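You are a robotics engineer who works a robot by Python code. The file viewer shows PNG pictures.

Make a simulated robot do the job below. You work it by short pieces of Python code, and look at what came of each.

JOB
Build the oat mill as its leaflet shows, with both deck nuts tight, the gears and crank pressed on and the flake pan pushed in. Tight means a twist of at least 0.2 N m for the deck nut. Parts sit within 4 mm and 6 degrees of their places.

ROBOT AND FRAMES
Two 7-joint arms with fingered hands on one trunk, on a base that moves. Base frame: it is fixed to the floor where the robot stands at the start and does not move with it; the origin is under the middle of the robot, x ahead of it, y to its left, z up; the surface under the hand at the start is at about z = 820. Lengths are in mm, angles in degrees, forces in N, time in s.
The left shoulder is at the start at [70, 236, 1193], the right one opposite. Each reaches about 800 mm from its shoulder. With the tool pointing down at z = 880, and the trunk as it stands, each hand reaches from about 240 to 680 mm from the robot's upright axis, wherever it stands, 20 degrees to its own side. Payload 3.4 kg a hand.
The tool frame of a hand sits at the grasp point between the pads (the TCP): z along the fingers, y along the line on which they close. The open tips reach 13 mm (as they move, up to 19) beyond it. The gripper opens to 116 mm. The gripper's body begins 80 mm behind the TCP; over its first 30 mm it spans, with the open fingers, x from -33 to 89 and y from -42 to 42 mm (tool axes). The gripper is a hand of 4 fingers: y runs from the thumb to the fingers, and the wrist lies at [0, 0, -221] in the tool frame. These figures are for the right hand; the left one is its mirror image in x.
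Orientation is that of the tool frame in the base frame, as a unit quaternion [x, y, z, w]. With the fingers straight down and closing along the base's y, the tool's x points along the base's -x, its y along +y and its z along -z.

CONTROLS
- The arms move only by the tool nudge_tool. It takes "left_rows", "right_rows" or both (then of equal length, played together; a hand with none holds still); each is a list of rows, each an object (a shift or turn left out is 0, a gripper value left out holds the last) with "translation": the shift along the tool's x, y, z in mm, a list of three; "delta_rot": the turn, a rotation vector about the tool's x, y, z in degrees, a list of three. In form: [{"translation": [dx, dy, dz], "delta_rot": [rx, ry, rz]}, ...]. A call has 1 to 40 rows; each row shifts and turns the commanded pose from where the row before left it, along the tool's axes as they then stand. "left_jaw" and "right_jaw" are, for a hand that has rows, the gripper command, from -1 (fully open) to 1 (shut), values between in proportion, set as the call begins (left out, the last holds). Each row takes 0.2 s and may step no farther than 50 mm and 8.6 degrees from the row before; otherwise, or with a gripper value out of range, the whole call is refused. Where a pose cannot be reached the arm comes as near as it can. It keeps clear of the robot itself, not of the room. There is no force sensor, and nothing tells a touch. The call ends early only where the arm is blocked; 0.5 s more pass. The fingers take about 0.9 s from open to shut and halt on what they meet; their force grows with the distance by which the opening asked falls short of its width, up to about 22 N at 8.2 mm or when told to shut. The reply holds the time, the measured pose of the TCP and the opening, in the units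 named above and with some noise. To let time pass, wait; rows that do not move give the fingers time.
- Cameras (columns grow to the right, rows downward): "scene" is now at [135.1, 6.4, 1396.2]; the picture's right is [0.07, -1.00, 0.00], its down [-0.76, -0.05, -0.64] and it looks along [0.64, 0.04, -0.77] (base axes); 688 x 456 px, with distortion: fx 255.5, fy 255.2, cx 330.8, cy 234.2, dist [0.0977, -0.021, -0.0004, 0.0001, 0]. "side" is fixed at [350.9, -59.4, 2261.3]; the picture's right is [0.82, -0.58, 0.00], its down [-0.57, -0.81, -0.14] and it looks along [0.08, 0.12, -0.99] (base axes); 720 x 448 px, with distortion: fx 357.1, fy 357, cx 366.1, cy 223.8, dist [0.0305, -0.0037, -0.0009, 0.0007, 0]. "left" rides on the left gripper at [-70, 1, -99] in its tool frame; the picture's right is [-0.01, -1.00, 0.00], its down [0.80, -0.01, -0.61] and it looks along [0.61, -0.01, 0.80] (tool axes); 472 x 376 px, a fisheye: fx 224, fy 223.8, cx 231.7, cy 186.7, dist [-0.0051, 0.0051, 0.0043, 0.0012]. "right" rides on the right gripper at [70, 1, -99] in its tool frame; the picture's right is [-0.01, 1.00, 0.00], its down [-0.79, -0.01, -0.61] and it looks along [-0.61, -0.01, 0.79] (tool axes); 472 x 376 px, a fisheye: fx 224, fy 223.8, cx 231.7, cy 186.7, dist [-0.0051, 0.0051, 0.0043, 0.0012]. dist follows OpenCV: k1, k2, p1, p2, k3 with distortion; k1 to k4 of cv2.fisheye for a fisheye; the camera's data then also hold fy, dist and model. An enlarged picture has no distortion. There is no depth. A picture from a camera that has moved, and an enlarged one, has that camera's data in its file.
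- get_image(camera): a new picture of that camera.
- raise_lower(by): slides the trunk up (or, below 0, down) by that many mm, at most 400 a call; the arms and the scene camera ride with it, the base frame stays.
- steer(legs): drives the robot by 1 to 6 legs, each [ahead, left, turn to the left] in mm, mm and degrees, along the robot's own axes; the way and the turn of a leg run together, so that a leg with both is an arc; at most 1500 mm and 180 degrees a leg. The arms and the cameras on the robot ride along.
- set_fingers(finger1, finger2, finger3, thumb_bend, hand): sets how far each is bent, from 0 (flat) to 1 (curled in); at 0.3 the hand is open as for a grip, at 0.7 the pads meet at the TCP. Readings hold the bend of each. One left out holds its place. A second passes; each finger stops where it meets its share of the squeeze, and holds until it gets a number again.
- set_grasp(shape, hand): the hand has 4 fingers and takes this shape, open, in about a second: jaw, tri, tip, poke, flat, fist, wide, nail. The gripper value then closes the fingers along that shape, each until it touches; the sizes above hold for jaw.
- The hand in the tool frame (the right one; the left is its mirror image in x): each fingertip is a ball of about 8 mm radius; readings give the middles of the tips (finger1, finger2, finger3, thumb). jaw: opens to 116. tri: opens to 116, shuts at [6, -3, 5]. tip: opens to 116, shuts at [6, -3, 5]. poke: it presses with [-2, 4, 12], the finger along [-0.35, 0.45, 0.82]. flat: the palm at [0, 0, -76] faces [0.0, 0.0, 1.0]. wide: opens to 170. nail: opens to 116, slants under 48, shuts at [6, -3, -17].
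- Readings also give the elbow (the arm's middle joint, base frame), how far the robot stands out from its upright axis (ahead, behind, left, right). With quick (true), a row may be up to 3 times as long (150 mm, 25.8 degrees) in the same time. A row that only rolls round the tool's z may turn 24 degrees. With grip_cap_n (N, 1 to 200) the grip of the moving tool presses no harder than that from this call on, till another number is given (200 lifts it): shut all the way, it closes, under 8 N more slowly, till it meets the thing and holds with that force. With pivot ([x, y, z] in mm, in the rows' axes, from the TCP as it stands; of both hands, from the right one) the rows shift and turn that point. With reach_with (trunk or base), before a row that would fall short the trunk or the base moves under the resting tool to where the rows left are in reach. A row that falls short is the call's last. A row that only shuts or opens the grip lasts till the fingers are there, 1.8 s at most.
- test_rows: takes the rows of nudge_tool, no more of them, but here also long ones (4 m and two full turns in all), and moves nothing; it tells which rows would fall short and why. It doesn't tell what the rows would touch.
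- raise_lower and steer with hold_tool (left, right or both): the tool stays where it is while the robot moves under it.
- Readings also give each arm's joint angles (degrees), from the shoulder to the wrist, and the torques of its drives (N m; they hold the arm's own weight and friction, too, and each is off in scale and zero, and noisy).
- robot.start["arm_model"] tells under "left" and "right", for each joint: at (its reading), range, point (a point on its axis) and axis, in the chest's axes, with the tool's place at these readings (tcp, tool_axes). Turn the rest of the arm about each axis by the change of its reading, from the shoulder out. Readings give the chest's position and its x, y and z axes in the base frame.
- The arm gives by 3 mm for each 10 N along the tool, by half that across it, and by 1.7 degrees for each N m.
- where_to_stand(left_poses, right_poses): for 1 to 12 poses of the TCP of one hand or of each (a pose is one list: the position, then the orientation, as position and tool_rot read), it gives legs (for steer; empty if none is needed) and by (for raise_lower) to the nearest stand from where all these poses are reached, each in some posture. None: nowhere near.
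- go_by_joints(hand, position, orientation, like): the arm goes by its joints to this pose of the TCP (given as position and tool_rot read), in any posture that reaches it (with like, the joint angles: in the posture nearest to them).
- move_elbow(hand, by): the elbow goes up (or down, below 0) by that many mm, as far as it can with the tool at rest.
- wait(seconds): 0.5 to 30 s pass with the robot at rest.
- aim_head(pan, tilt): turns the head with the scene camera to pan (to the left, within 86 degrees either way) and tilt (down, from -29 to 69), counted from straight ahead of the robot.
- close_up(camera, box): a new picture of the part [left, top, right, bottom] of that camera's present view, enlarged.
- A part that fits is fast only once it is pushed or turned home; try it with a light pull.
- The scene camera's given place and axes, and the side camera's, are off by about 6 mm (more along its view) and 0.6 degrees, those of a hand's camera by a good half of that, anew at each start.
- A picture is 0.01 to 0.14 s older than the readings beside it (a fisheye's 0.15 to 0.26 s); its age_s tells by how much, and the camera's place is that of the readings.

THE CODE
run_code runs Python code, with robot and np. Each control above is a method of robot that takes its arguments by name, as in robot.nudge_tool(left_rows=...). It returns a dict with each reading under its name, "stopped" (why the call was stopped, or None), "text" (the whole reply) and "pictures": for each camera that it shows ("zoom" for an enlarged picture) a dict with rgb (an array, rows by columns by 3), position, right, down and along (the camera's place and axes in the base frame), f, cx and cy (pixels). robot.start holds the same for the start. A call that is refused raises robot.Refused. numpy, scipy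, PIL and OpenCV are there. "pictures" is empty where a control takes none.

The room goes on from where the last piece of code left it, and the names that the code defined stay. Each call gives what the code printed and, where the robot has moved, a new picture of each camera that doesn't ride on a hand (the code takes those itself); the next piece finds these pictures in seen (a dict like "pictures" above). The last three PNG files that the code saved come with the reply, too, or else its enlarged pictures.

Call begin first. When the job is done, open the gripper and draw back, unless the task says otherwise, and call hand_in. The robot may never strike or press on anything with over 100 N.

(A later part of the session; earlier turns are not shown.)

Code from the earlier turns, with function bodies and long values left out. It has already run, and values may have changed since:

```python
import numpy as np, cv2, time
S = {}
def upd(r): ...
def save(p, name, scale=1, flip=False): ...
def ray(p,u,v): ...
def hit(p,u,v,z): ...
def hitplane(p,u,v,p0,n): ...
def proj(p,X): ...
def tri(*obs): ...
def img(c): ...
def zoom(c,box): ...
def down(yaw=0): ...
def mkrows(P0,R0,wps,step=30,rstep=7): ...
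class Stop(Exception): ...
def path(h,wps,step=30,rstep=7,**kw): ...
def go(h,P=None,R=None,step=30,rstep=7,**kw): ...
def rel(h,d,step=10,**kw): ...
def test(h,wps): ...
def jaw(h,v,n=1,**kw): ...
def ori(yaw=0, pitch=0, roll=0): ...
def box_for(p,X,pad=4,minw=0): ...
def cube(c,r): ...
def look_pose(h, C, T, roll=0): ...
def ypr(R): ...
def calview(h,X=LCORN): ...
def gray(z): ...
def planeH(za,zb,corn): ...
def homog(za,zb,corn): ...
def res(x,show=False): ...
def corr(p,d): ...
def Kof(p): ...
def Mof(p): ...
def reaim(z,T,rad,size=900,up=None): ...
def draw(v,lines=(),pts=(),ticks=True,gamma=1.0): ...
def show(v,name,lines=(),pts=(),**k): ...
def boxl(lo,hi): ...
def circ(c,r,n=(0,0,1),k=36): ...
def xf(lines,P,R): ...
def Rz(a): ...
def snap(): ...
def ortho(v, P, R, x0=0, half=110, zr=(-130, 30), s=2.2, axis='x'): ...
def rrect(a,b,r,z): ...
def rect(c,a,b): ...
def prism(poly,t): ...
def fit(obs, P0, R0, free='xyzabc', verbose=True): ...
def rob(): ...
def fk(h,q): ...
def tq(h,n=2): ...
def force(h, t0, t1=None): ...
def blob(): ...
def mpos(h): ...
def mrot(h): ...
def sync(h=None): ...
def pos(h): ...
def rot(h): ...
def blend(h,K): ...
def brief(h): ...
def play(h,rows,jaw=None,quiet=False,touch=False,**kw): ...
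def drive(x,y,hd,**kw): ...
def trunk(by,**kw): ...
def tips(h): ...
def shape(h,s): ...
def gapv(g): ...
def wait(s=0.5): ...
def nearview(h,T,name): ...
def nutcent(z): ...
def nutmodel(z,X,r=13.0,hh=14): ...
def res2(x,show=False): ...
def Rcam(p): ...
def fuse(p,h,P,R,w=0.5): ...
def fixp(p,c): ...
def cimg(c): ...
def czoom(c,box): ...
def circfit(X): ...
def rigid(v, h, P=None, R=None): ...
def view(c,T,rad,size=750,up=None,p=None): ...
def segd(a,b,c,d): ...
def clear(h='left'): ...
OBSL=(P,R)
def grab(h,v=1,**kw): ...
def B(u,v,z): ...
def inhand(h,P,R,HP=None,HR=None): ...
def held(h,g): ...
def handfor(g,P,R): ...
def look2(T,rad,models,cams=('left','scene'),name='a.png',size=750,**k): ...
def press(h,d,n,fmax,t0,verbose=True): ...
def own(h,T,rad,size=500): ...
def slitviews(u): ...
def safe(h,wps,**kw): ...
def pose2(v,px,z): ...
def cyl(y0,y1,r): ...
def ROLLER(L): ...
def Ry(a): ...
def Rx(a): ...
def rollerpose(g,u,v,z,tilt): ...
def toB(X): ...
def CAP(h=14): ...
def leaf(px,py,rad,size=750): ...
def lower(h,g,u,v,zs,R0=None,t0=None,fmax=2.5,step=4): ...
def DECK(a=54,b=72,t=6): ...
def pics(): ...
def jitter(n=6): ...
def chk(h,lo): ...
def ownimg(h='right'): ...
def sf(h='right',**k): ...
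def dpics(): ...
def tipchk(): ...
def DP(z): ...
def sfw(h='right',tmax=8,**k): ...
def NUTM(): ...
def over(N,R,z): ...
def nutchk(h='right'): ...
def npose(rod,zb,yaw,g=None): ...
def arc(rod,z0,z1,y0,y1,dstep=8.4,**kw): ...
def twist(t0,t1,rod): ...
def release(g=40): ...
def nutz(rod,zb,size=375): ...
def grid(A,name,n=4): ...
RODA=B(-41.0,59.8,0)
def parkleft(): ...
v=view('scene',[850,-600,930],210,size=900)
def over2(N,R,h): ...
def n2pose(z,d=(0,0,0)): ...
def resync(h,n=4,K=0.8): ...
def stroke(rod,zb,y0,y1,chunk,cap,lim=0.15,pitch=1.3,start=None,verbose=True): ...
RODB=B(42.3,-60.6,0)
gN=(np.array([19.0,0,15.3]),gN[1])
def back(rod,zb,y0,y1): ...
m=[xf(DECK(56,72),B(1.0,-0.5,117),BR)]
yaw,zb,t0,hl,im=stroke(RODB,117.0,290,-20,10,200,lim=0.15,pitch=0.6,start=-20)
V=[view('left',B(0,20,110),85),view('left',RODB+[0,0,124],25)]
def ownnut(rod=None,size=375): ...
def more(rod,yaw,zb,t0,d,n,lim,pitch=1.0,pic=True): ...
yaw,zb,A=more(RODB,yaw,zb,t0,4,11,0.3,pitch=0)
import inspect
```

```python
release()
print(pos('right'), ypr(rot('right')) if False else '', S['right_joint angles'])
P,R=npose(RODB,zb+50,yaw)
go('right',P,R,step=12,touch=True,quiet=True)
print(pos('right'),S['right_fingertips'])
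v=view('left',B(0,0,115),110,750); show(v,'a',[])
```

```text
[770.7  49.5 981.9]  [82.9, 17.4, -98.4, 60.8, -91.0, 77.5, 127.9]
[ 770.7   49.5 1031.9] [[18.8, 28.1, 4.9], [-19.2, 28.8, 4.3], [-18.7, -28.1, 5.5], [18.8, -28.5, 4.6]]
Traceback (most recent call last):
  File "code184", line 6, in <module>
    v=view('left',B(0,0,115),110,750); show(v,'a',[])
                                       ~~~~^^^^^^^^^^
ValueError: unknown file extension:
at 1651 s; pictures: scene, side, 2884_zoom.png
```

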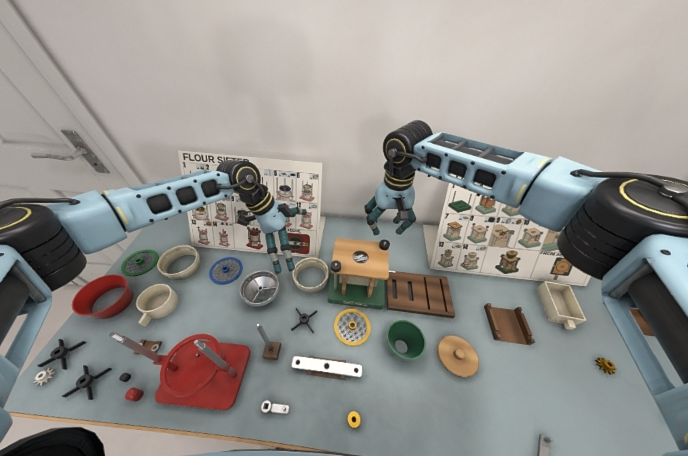

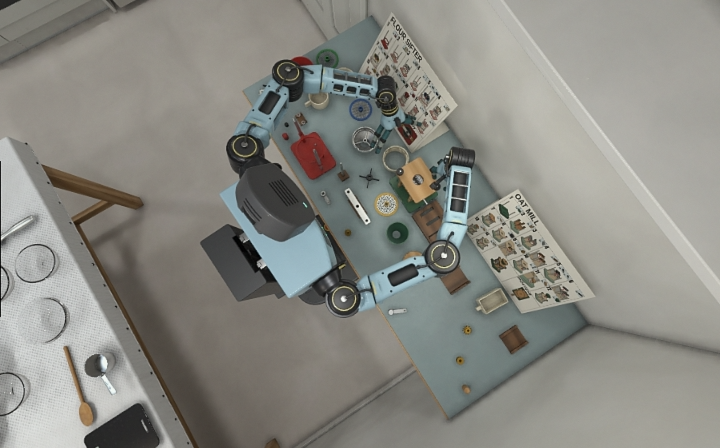

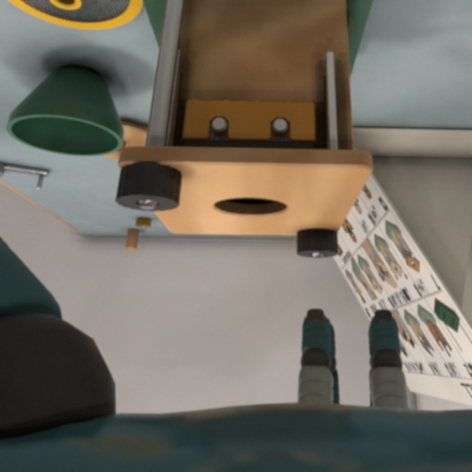

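```python
go('left',OBSL[0]+[-25,45,10],OBSL[1],quiet=True)
print(RODA,RODB)
back(RODB,zb+50,6,200)
P,R=npose(RODA,zb+50,200); safe('right',[(P,R)],quiet=True)
resync('right')
print(pos('right'),mpos('right'),S['right_joint angles'])
v=view('left',B(0,0,115),110,750); show(v,'a.png',[])
v=view('right',RODA+[0,0,128],50,750); show(v,'b.png',[[np.array([RODA+[0,0,117],RODA+[0,0,134.5]])]])
```

```text
[674.1 171.6 850. ] [751.8  47.5 850. ]
[ 656.5  166.9 1030.9] [ 656.6  167.  1030.8] [88.8, 13.4, -98.1, 87.1, -91.0, 81.5, -35.8]
at 1662 s; pictures: scene, side, a.png, b.png
```

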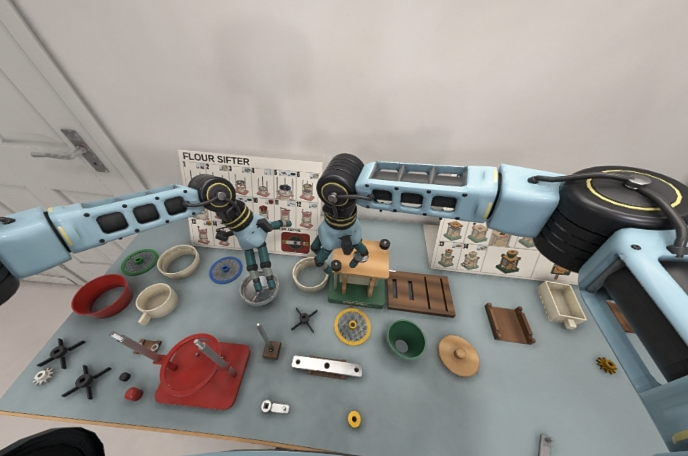

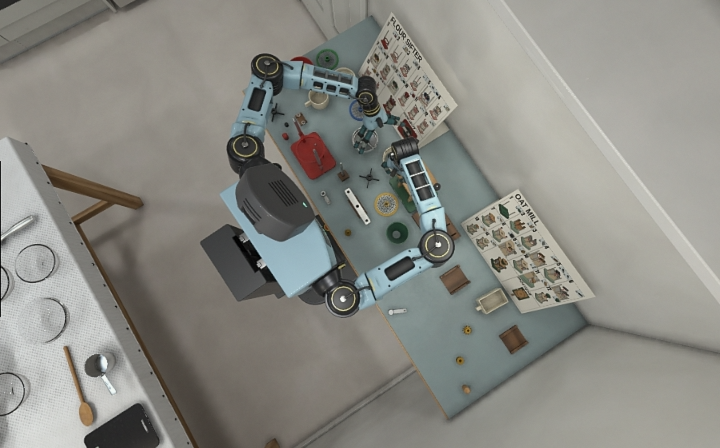

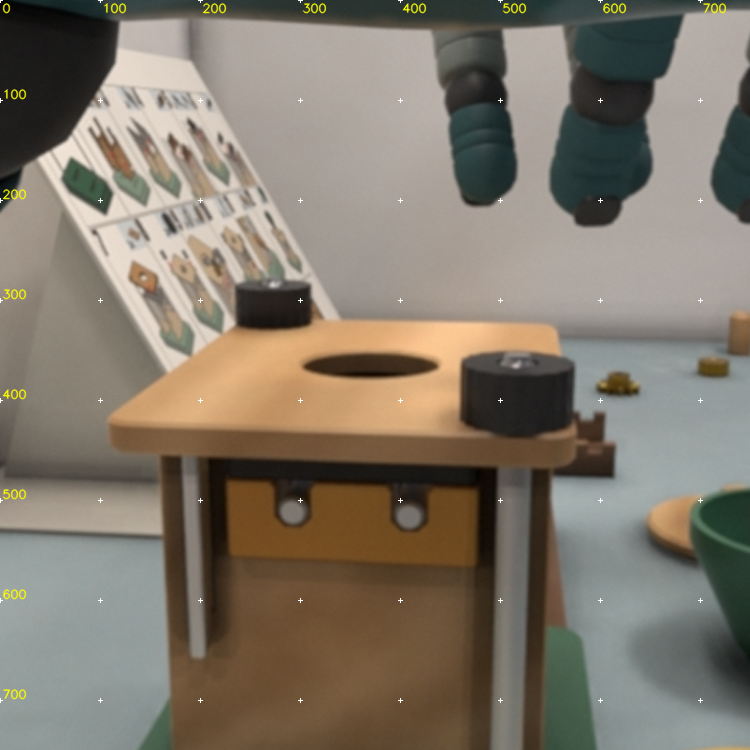

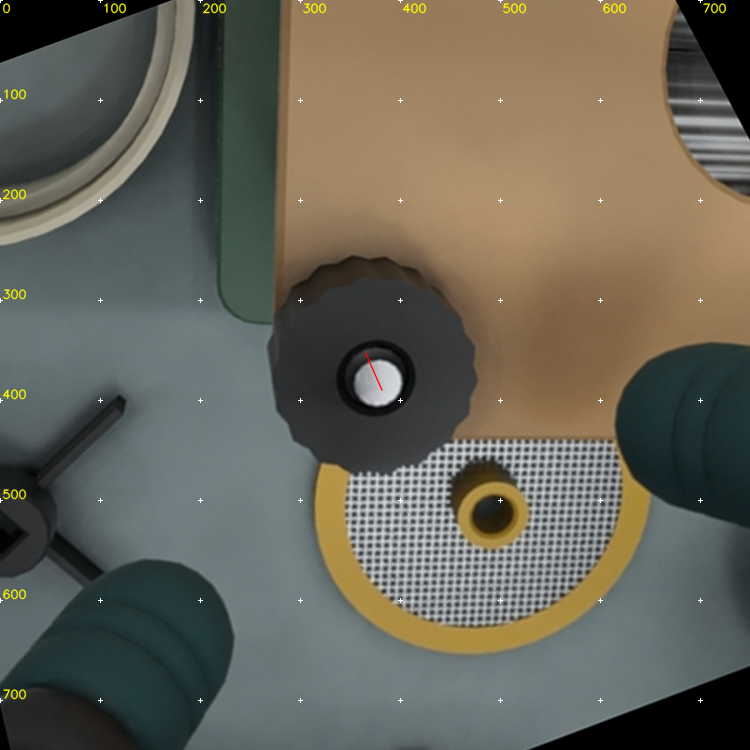

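```python
back(RODA,zb+50,200,270)
zb=116.8
go('right',*npose(RODA,zb+1.5,270),step=12,touch=True,quiet=True)
yaw,zb,t0,hitl,im=stroke(RODA,zb,270,150,15,200,lim=0.2,pitch=1.0,start=270)
save(im,'a.png')
print(yaw,zb,hitl)
```

```text
255 [-2.4 -0.1  0.5] -0.01 0.03 36.3 -95.0
240 [-1.5  1.7  1.3] -0.02 0.02 35.4 -79.0
225 [-2.5  1.   0.7] 0.0 0.05 35.4 -63.0
210 [-1.8  1.8  0.5] 0.0 0.05 35.4 -47.0
195 [-0.5  1.5  0.1] 0.02 0.05 35.4 -32.0
180 [0.6 1.5 0.9] 0.08 0.11 35.4 -17.0
165 [0.5 1.8 0.8] 0.08 0.12 35.6 -2.0
150 [1.2 2.7 1. ] 0.14 0.2 35.9 12.0
150 116.46666666666663 False
at 1689 s; pictures: scene, side, a.png
```

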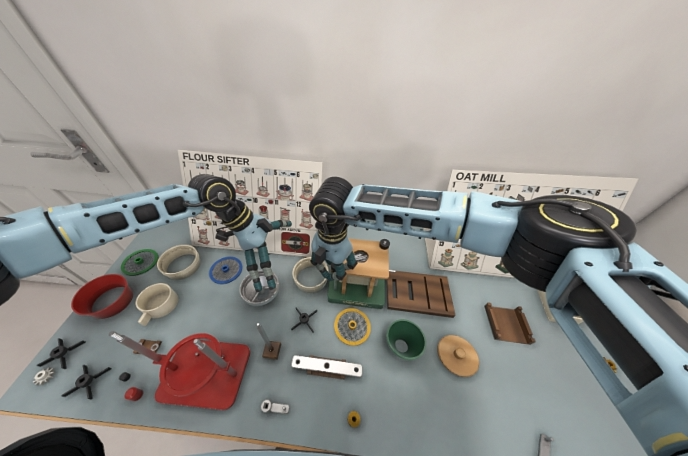

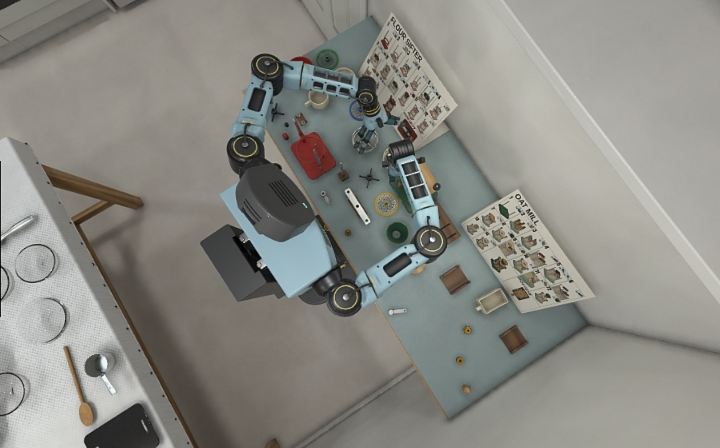

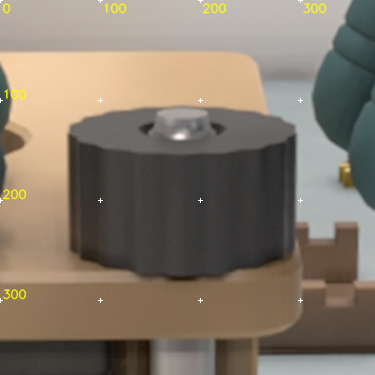

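```python
yaw,zb,A=more(RODA,yaw,zb,t0,8,5,0.29)
save(np.hstack(A[:4]) if len(A)>=4 else np.hstack(A),'a.png')
if len(A)>4: save(np.hstack(A[4:]),'b.png')
print(yaw,zb)
```

```text
142 [1.  2.3 0.1] 0.16 0.21 35.9 20.0
134 [0.5 3.1 0.6] 0.12 0.17 35.9 28.0
126 [ 4.2 -0.3  0.6] -0.03 0.03 35.9 36.0
118 [ 5.2 -3.2  1.3] 0.11 0.17 35.9 43.0
110 [ 2.7 -3.4  1.1] 0.13 0.16 35.7 51.0
110 116.3555555555555
at 1700 s; pictures: scene, side, a.png, b.png
```

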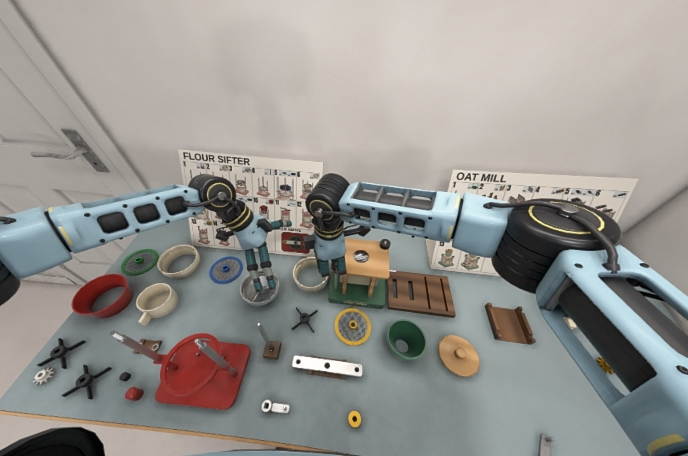

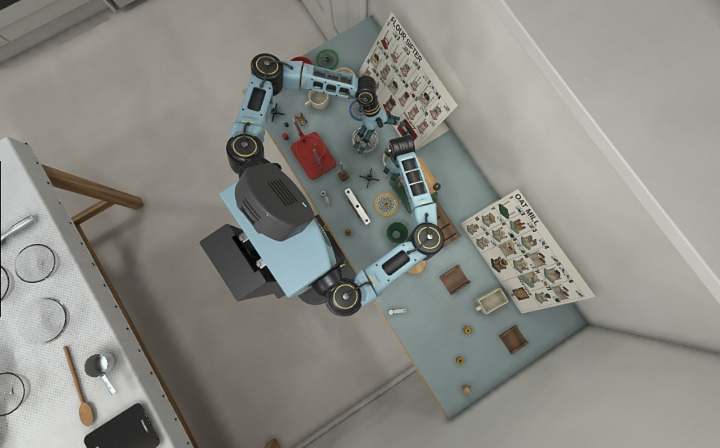

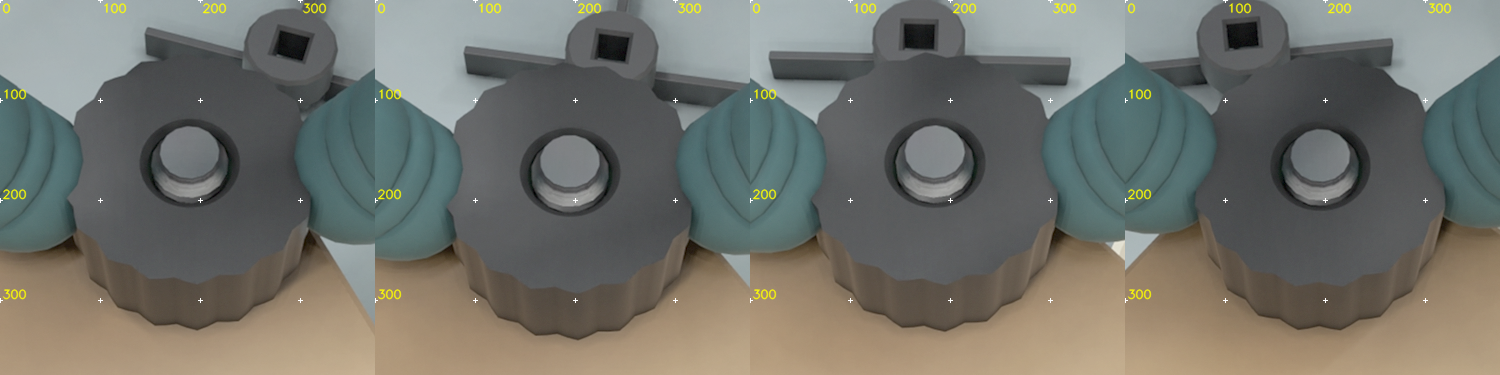

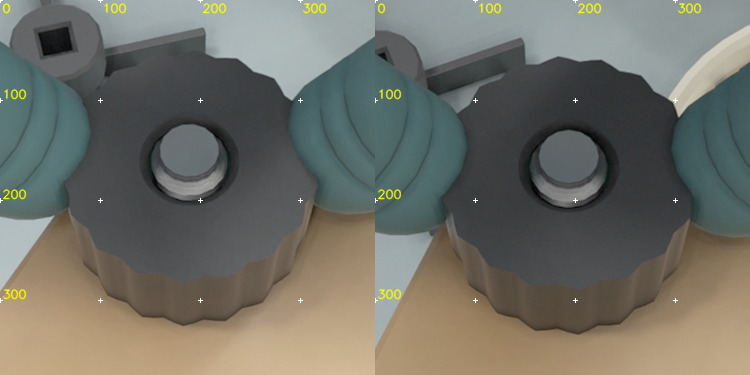

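```python
def dry(rod,zb,y0,d,n,start):
    back(rod,zb,start,y0+6); arc(rod,zb,zb,y0+6,y0); T=[tq('right',3)]; y=y0
    for k in range(n):
        arc(rod,zb,zb,y,y-d); y-=d; T.append(tq('right',3))
    return T,y
def wet(rod,zb,y0,d,n,start,T,lim=0.4):
    back(rod,zb,start,y0+6); arc(rod,zb,zb,y0+6,y0); y=y0
    jaw('right',1,touch=True,quiet=True,grip_cap_n=200); wait(1.2)
    A=[ownnut(rod,300)]; r=twist(T[0],tq('right',3),rod); print(y,r,nutchk())
    for k in range(n):
        arc(rod,zb,zb,y,y-d); y-=d; t=tq('right',3); r=twist(T[k+1],t,rod); print(y,r,np.round(t[6]-T[k+1][6],3),nutchk()); A.append(ownnut(rod,300))
        if r[2]>lim: break
    return y,A
tb=tq('right',3); release(); ta=tq('right',3); print('j7 before/after release',tb[6],ta[6])
T,y=dry(RODA,116.6,190,5,4,110); print(np.round([t[6] for t in T],3))
yaw,A=wet(RODA,116.6,190,5,4,y,T)
save(np.hstack(A),'a.png')
v=view('left',B(0,0,115),110,750); show(v,'b.png',[[np.array([RODA+[0,0,0],RODA+[0,0,134.5]]),np.array([RODB+[0,0,117],RODB+[0,0,134.5]])]])
```

```text
j7 before/after release 0.15666666666666665 0.03333333333333333
[0. 0. 0. 0. 0.]
190 (array([0.6, 0.5, 1.8]), 0.04, np.float64(0.05)) 35.1
185 (array([2.3, 0.6, 0.5]), 0.06, np.float64(0.07)) 0.057 35.4
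180 (array([4. , 0.7, 2.1]), 0.17, np.float64(0.18)) 0.167 35.4
175 (array([4.6, 1.4, 1. ]), 0.18, np.float64(0.21)) 0.183 35.4
170 (array([0.9, 0.2, 1.6]), 0.13, np.float64(0.14)) 0.13 34.5
at 1735 s; pictures: scene, side, a.png, b.png
```

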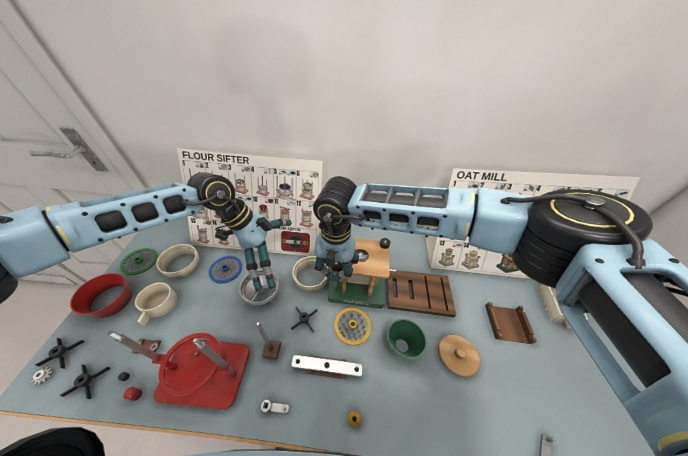

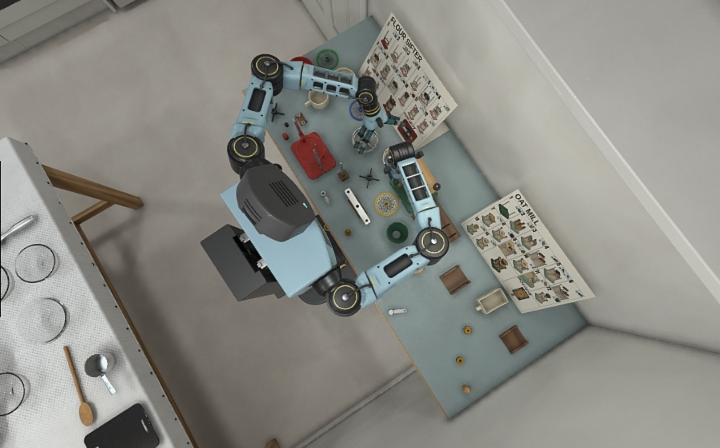

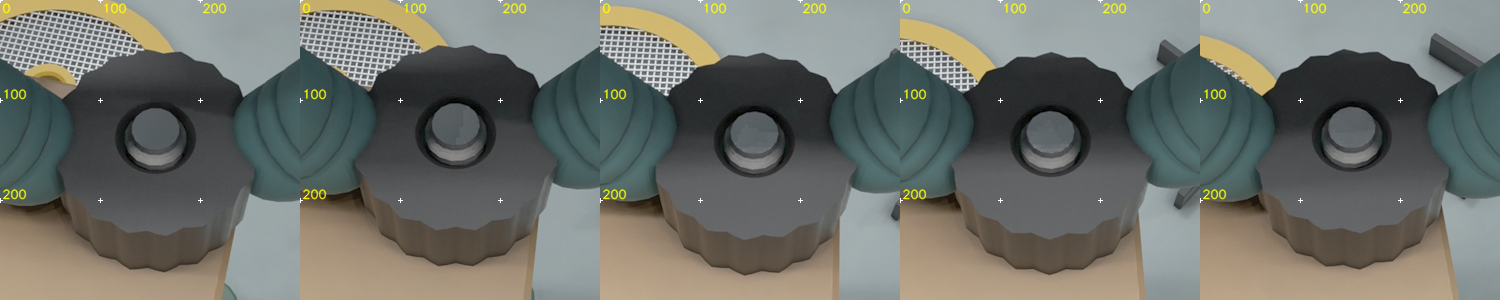

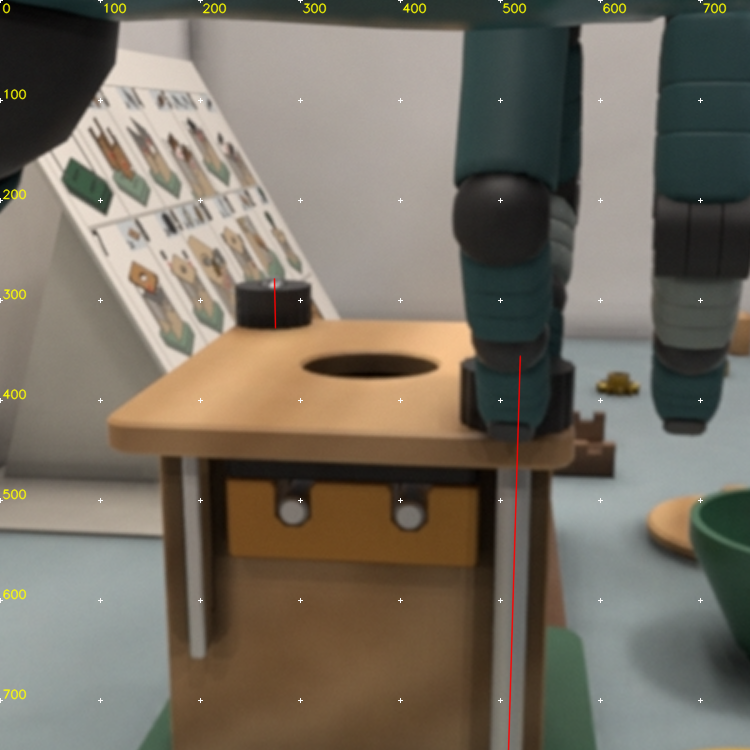

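```python
print([round(float(t[6]),3) for t in T])
def gaps(n=3):
    G=[]
    for i in range(n): wait(0.5); G.append(np.array(S['right_fingertips']))
    return np.mean(G,0)
print('jaw',gaps().round(1).tolist())
release()
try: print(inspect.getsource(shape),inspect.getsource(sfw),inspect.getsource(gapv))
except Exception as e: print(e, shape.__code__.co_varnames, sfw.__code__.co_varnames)
for sh in ['tip','tri']:
    go('right',*npose(RODA,116.6+25,170),touch=True,quiet=True)
    shape('right',sh) if shape.__code__.co_varnames[0]=='h' else shape(sh,'right')
    jaw('right',gapv(40),n=3,quiet=True); print(sh,S['right_fingertips'])
    go('right',*npose(RODA,116.6,170),step=10,touch=True,quiet=True)
    jaw('right',1,touch=True,quiet=True,grip_cap_n=200); wait(1.5)
    print(sh,gaps().round(1).tolist())
    release()
```

```text
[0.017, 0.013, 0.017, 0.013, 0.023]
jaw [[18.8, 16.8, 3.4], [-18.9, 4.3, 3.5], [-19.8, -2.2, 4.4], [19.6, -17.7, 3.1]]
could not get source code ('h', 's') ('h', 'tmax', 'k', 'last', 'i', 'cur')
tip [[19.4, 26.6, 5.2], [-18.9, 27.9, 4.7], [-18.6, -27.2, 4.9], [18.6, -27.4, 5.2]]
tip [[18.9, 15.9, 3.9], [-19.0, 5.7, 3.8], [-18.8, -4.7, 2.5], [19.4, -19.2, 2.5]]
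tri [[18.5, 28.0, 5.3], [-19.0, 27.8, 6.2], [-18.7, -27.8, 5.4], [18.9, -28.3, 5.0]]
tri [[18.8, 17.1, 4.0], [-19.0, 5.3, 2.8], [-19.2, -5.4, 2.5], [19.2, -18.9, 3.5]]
at 1759 s; pictures: scene, side
```

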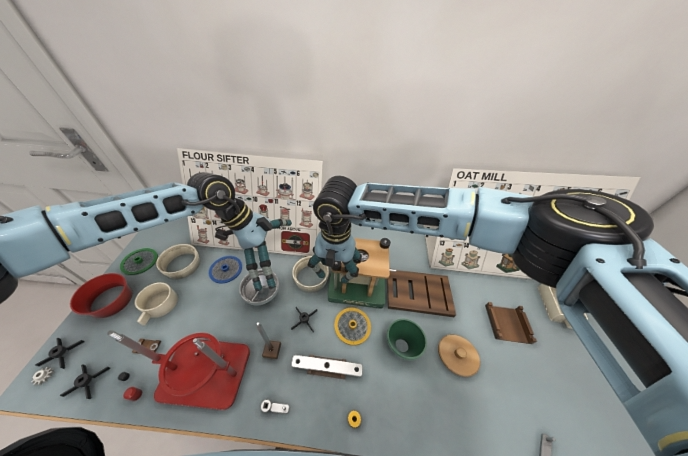

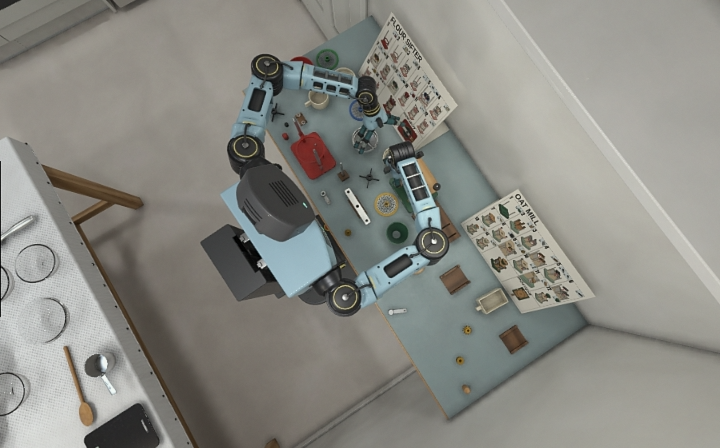

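```python
go('right',*npose(RODA,116.6+25,170),touch=True,quiet=True)
shape('right','jaw'); jaw('right',gapv(19),n=3,quiet=True); print(gaps().round(1).tolist())
back(RODA,135,170,206); arc(RODA,135,135,206,200)
go('right',*npose(RODA,131,200),touch=True,quiet=True)
resync('right'); go('right',*npose(RODA,130,200),touch=True,quiet=True)
t0=tq('right',4); zb=130
for k in range(8):
    zb-=2; go('right',*npose(RODA,zb,200),touch=True,quiet=True)
    r=twist(t0,tq('right',2),RODA); t=np.array(S['right_fingertips'])
    print(zb,r[0],r[1],float(r[2]),(mpos('right')-pos('right')),t[0],t[3])
    if r[0][2]<-24: break
save(np.hstack([nutz(RODA,zb,500),ownnut(RODA,500)]),'a.png')
```

```text
[[18.2, 17.8, 5.2], [-18.2, 18.3, 5.1], [-18.9, -18.5, 4.2], [19.5, -17.4, 4.8]]
128 [-0.2 -0.2  0.2] -0.0 -0.0 [-0.7 -1.3  0.9] [18.2 17.8  5.2] [ 19.5 -17.4   4.8]
126 [ 0.1 -0.1 -2.5] 0.04 0.04 [-0.8 -0.8  0.7] [18.2 17.8  5.2] [ 19.4 -17.1   4.1]
124 [-0.1 -0.1 -3.5] 0.0 -0.0 [-1.1  0.   1.6] [18.9 15.8  4.2] [ 18.8 -16.5   3.5]
122 [-0.2 -0.2 -7.3] -0.02 -0.02 [-1.2  0.   1.5] [18.7 17.8  4.2] [ 18.5 -18.    4.2]
120 [-0.7 -0.5 -9. ] -0.0 -0.0 [-0.9 -0.5  2.3] [18.9 16.9  3.1] [ 18.5 -18.    4.2]
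118 [ -1.7  -1.1 -12.5] -0.04 -0.05 [-1.5 -0.5  4. ] [18.5 17.6  4.6] [ 18.9 -17.7   4.1]
116 [ -0.2  -0.1 -10. ] 0.03 0.03 [-0.2 -0.6  1.5] [19.  19.7  5.1] [ 18.7 -19.8   4.9]
114 [ 0.1  0.2 -6. ] 0.06 0.06 [-0.1 -0.3  1.2] [19.4 18.3  4. ] [ 19.  -18.6   4.8]
at 1786 s; pictures: scene, side, a.png
```

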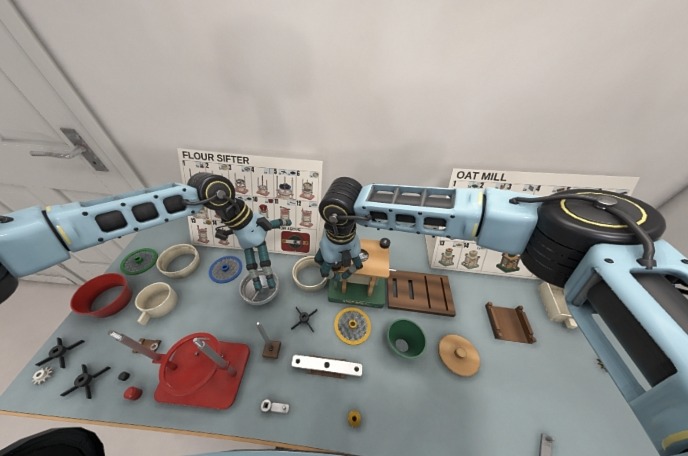

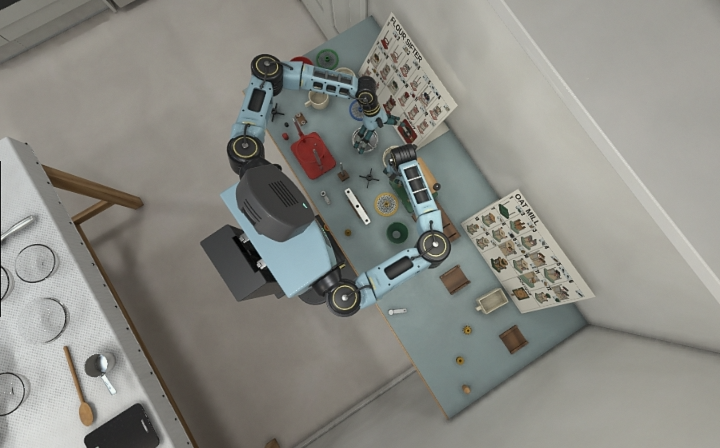

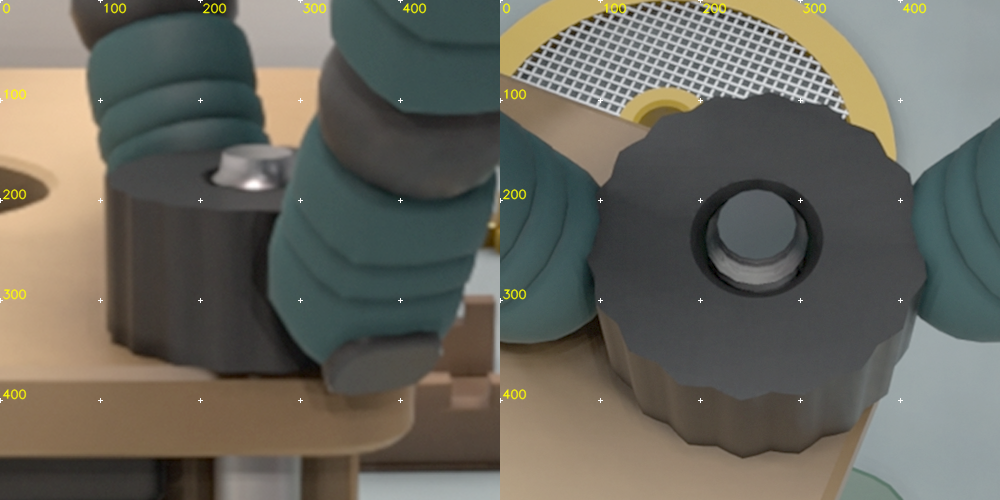

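```python
zb=114.6; go('right',*npose(RODA,zb,200),touch=True,quiet=True)
jaw('right',1,touch=True,quiet=True,grip_cap_n=200); wait(1.5)
print(gaps().round(1).tolist(), twist(t0,tq('right',2),RODA))
yaw=200; A=[ownnut(RODA,300)]
for k in range(4):
    arc(RODA,zb,zb,yaw,yaw-5); yaw-=5; j=S['right_joint torques'][6]; t=tq('right',3); r=twist(t0,t,RODA); print(yaw,r[0],float(r[2]),round(j-t0[6],3),round(t[6]-t0[6],3),nutchk()); A.append(ownnut(RODA,300))
save(np.hstack(A),'a.png')
```

```text
[[19.4, 18.3, 4.0], [-19.4, 5.2, 0.2], [-19.5, -5.4, 0.2], [19.1, -18.2, 2.9]] (array([-0.9, -2. , -4.6]), 0.04, np.float64(0.01))
195 [ 0.6 -2.3 -3.6] 0.15 0.175 0.202 35.9
190 [ 0.2 -1.3 -3.7] 0.2 0.295 0.235 36.4
185 [ 5.4 -0.  -3.7] 0.17 0.225 0.185 35.5
180 [ 7.   0.6 -4. ] 0.25 0.235 0.245 35.5
at 1801 s; pictures: scene, side, a.png
```

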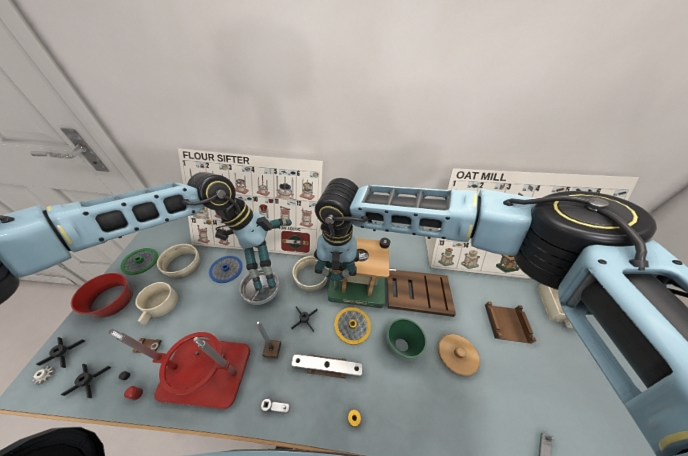

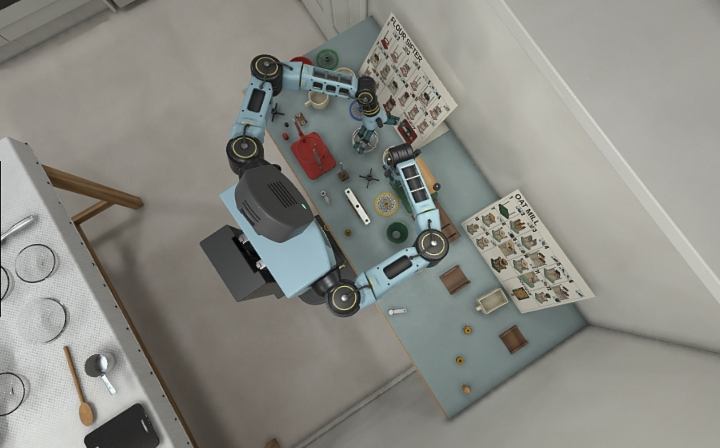

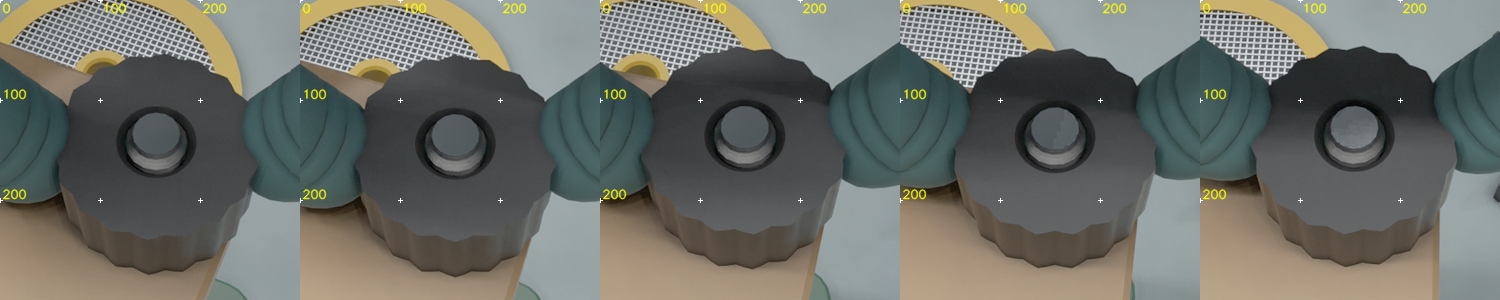

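```python
def nutphase(rod,h='right',ztop=131.0,S_=400,R_=17):
    v=view(h,rod+[0,0,ztop],22,700)
    g=np.linspace(-R_,R_,S_); X,Y=np.meshgrid(g,g)
    W=np.stack([rod[0]-Y,rod[1]-X,np.full_like(X,850+ztop)],-1).reshape(-1,3)
    uv=np.array(proj(v,W)).reshape(S_,S_,2).astype(np.float32)
    im=cv2.remap(np.ascontiguousarray(v['rgb']),uv[...,0],uv[...,1],cv2.INTER_LINEAR)
    return im
import cv2
release(); go('right',*npose(RODA,119,yaw),touch=True,quiet=True); back(RODA,119,yaw,200)
wait(0.5); N0=nutphase(RODA)
def gam(im,g=0.6): return (255*(im/255.)**g).astype(np.uint8)
def brisk(rod,zb,y0,d,rows):
    go('right',*npose(rod,zb,y0),touch=True,quiet=True); t0=tq('right',2)
    jaw('right',1,touch=True,quiet=True,grip_cap_n=200); wait(1.2); g0=nutchk()
    wps=[npose(rod,zb,y0-d*i/rows) for i in range(1,rows+1)]
    path('right',wps,step=150,rstep=25,touch=True,quiet=True,quick=True)
    j=S['right_joint torques'][6]-t0[6]; r=twist(t0,tq('right',2),rod); print(g0,round(j,3),r,nutchk())
    release(); go('right',*npose(rod,119,y0-d),touch=True,quiet=True); back(rod,119,y0-d,y0); wait(0.5)
brisk(RODA,116.0,200,36,2)
N1=nutphase(RODA)
save(np.hstack([gam(N0),gam(N1)]),'a.png')
```

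```text
36.1 0.07 (array([12.5, -3. ,  2.5]), 0.08, np.float64(0.09)) 33.3
at 1816 s; pictures: scene, side, a.png
```

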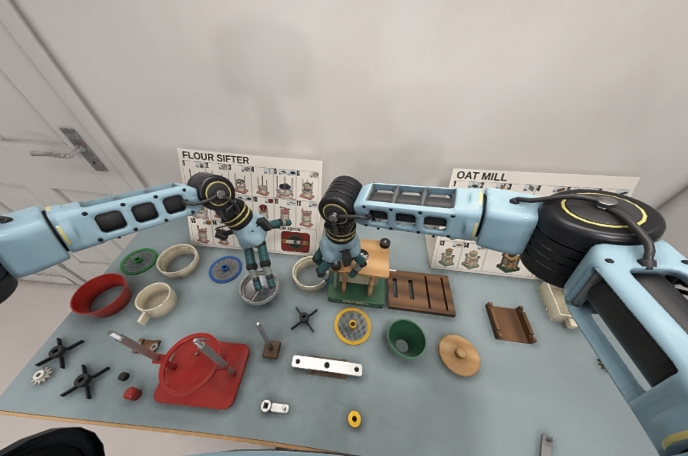

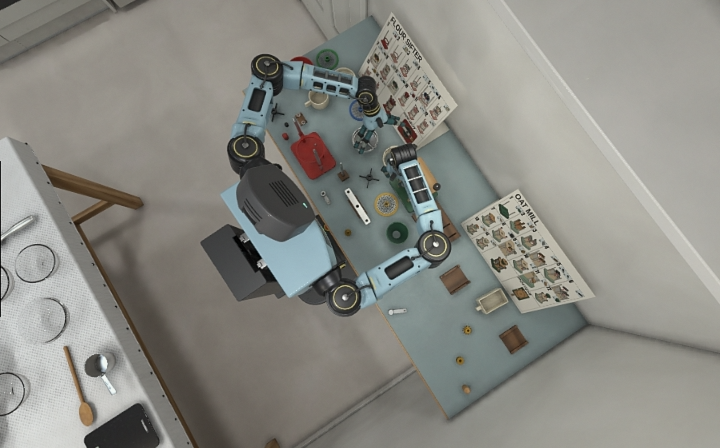

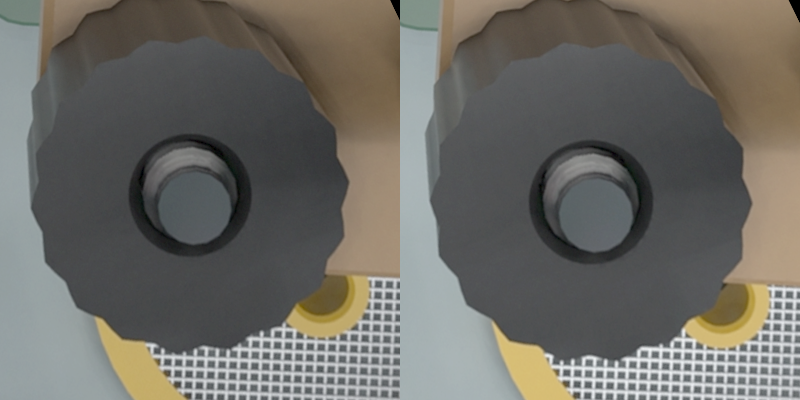

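```python
def slowload(rod,zb,y0,d,n):
    back(rod,119,y0,y0+5); arc(rod,119,119,y0+5,y0); resync('right')
    go('right',*npose(rod,zb,y0),touch=True,quiet=True); t0=tq('right',5)
    jaw('right',1,touch=True,quiet=True,grip_cap_n=200); wait(1.2); y=y0
    r=twist(t0,tq('right',3),rod); print(y,r[0],r[1],float(r[2]),nutchk())
    for k in range(n):
        arc(rod,zb,zb,y,y-d); y-=d; t=tq('right',3); r=twist(t0,t,rod); print(y,r[0],r[1],float(r[2]),nutchk())
    release(); go('right',*npose(rod,119,y),touch=True,quiet=True); back(rod,119,y,y0); wait(0.5)
slowload(RODA,116.0,200,1.5,8)
N2=nutphase(RODA)
save(np.hstack([gam(N0),gam(N1),gam(N2)]),'a.png')
```

```text
200 [0.3 1.1 0.4] -0.05 -0.03 35.1
198.5 [1.  1.2 1.6] -0.01 0.01 35.1
197.0 [-0.6  2.2  1.2] -0.01 0.03 31.5
195.5 [-2.1  1.6  0.6] -0.02 0.02 31.5
194.0 [-2.6  1.4 -1.5] -0.04 -0.0 31.5
192.5 [-2.3  1.7 -2. ] -0.02 0.02 32.3
191.0 [-2.2  1.8 -1.7] 0.01 0.05 32.3
189.5 [-1.8  2.1 -0.7] 0.04 0.09 32.3
188.0 [-1.8  1.2 -2.5] 0.0 0.03 32.1
at 1849 s; pictures: scene, side, a.png
```

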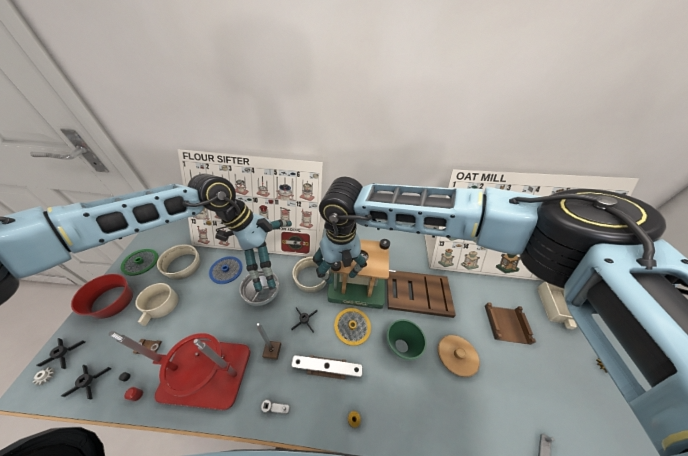

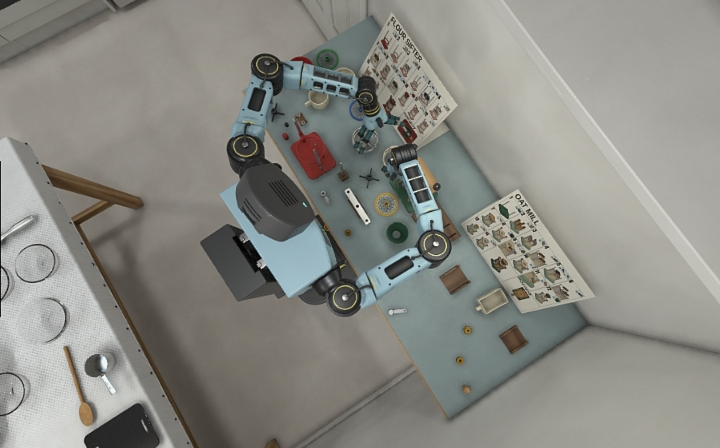

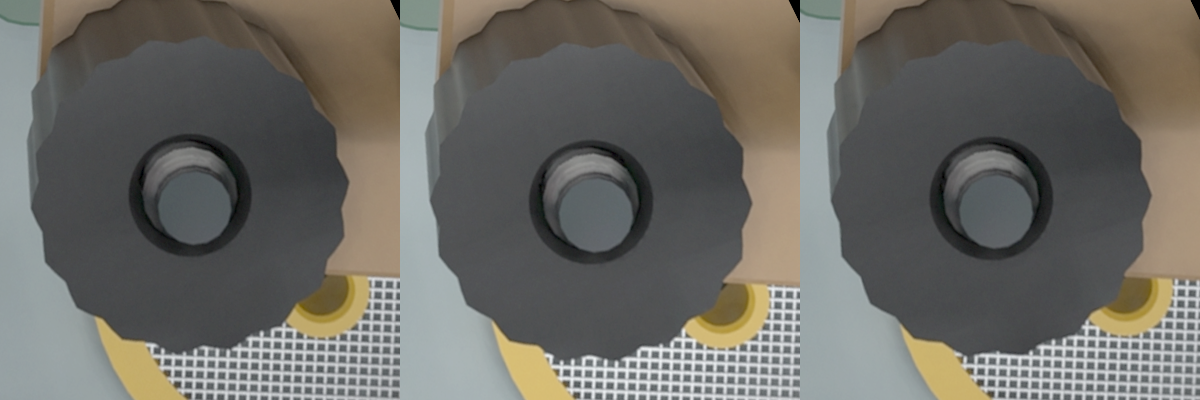

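```python
slowload(RODA,114.8,200,3,16)
N3=nutphase(RODA)
save(np.hstack([gam(N1),gam(N2),gam(N3)]),'a.png')
```

```text
200 [-0.2  0.7  2.6] -0.0 0.01 33.4
197 [-1.6  2.4  1.7] 0.04 0.09 33.4
194 [-0.6  2.3  2.1] 0.09 0.13 33.4
191 [-1.6  2.6  2.1] 0.15 0.21 33.4
188 [-0.   3.4  1.8] 0.12 0.18 33.4
185 [4.5 3.3 1.8] 0.02 0.07 31.4
182 [5.6 3.3 1.6] 0.06 0.12 31.4
179 [6.  3.7 1.7] 0.06 0.13 31.4
176 [7.6 3.2 1.5] 0.12 0.19 31.4
173 [8.2 1.9 2. ] 0.15 0.2 31.4
170 [8.4 1.1 2.3] 0.21 0.26 31.4
Traceback (most recent call last):
  File "code194", line 1, in <module>
    slowload(RODA,114.8,200,3,16)
    ~~~~~~~~^^^^^^^^^^^^^^^^^^^^^
  File "code193", line 7, in slowload
    arc(rod,zb,zb,y,y-d); y-=d; t=tq('right',3); r=twist(t0,t,rod); print(y,r[0],r[1],float(r[2]),nutchk())
                                                                                                  ~~~~~~^^
  File "code158", line 4, in nutchk
    if d<30: raise Stop('nut lost %s'%t)
             ^^^^^^^^^^^^^^^^^^^^^^^^^^^
Stop: nut lost [[ 19.5  14.    2.5]
 [-19.1   4.1   3.8]
 [-18.7  -2.4   4.3]
 [ 18.5 -15.3   2.8]]
at 1886 s; pictures: scene, side
```

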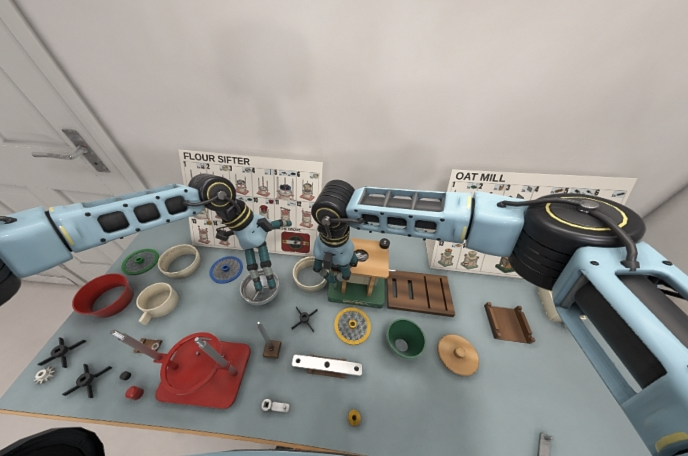

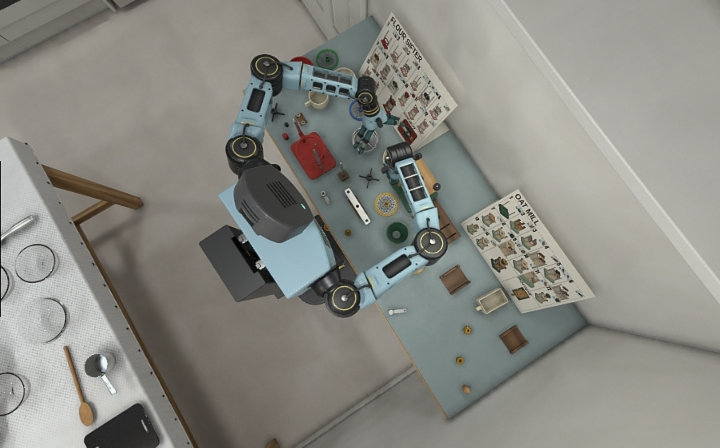

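```python
a=np.hstack([nutz(RODA,114.8,500),ownnut(RODA,500)]); save(a,'a.png')
print(mpos('right')-pos('right'), ypr(rot('right')) if False else '')
release(); go('right',*npose(RODA,119,167),touch=True,quiet=True); back(RODA,119,167,200); wait(0.5)
N3=nutphase(RODA)
save(np.hstack([gam(N1),gam(N2),gam(N3)]),'b.png')
v=view('left',B(0,0,115),110,750); show(v,'c.png',[[np.array([RODA+[0,0,0],RODA+[0,0,134.5]]),np.array([RODB+[0,0,117],RODB+[0,0,134.5]])]])
```

```text
[-6.1  1.7  1.3]
at 1891 s; pictures: scene, side, a.png, b.png, c.png
```

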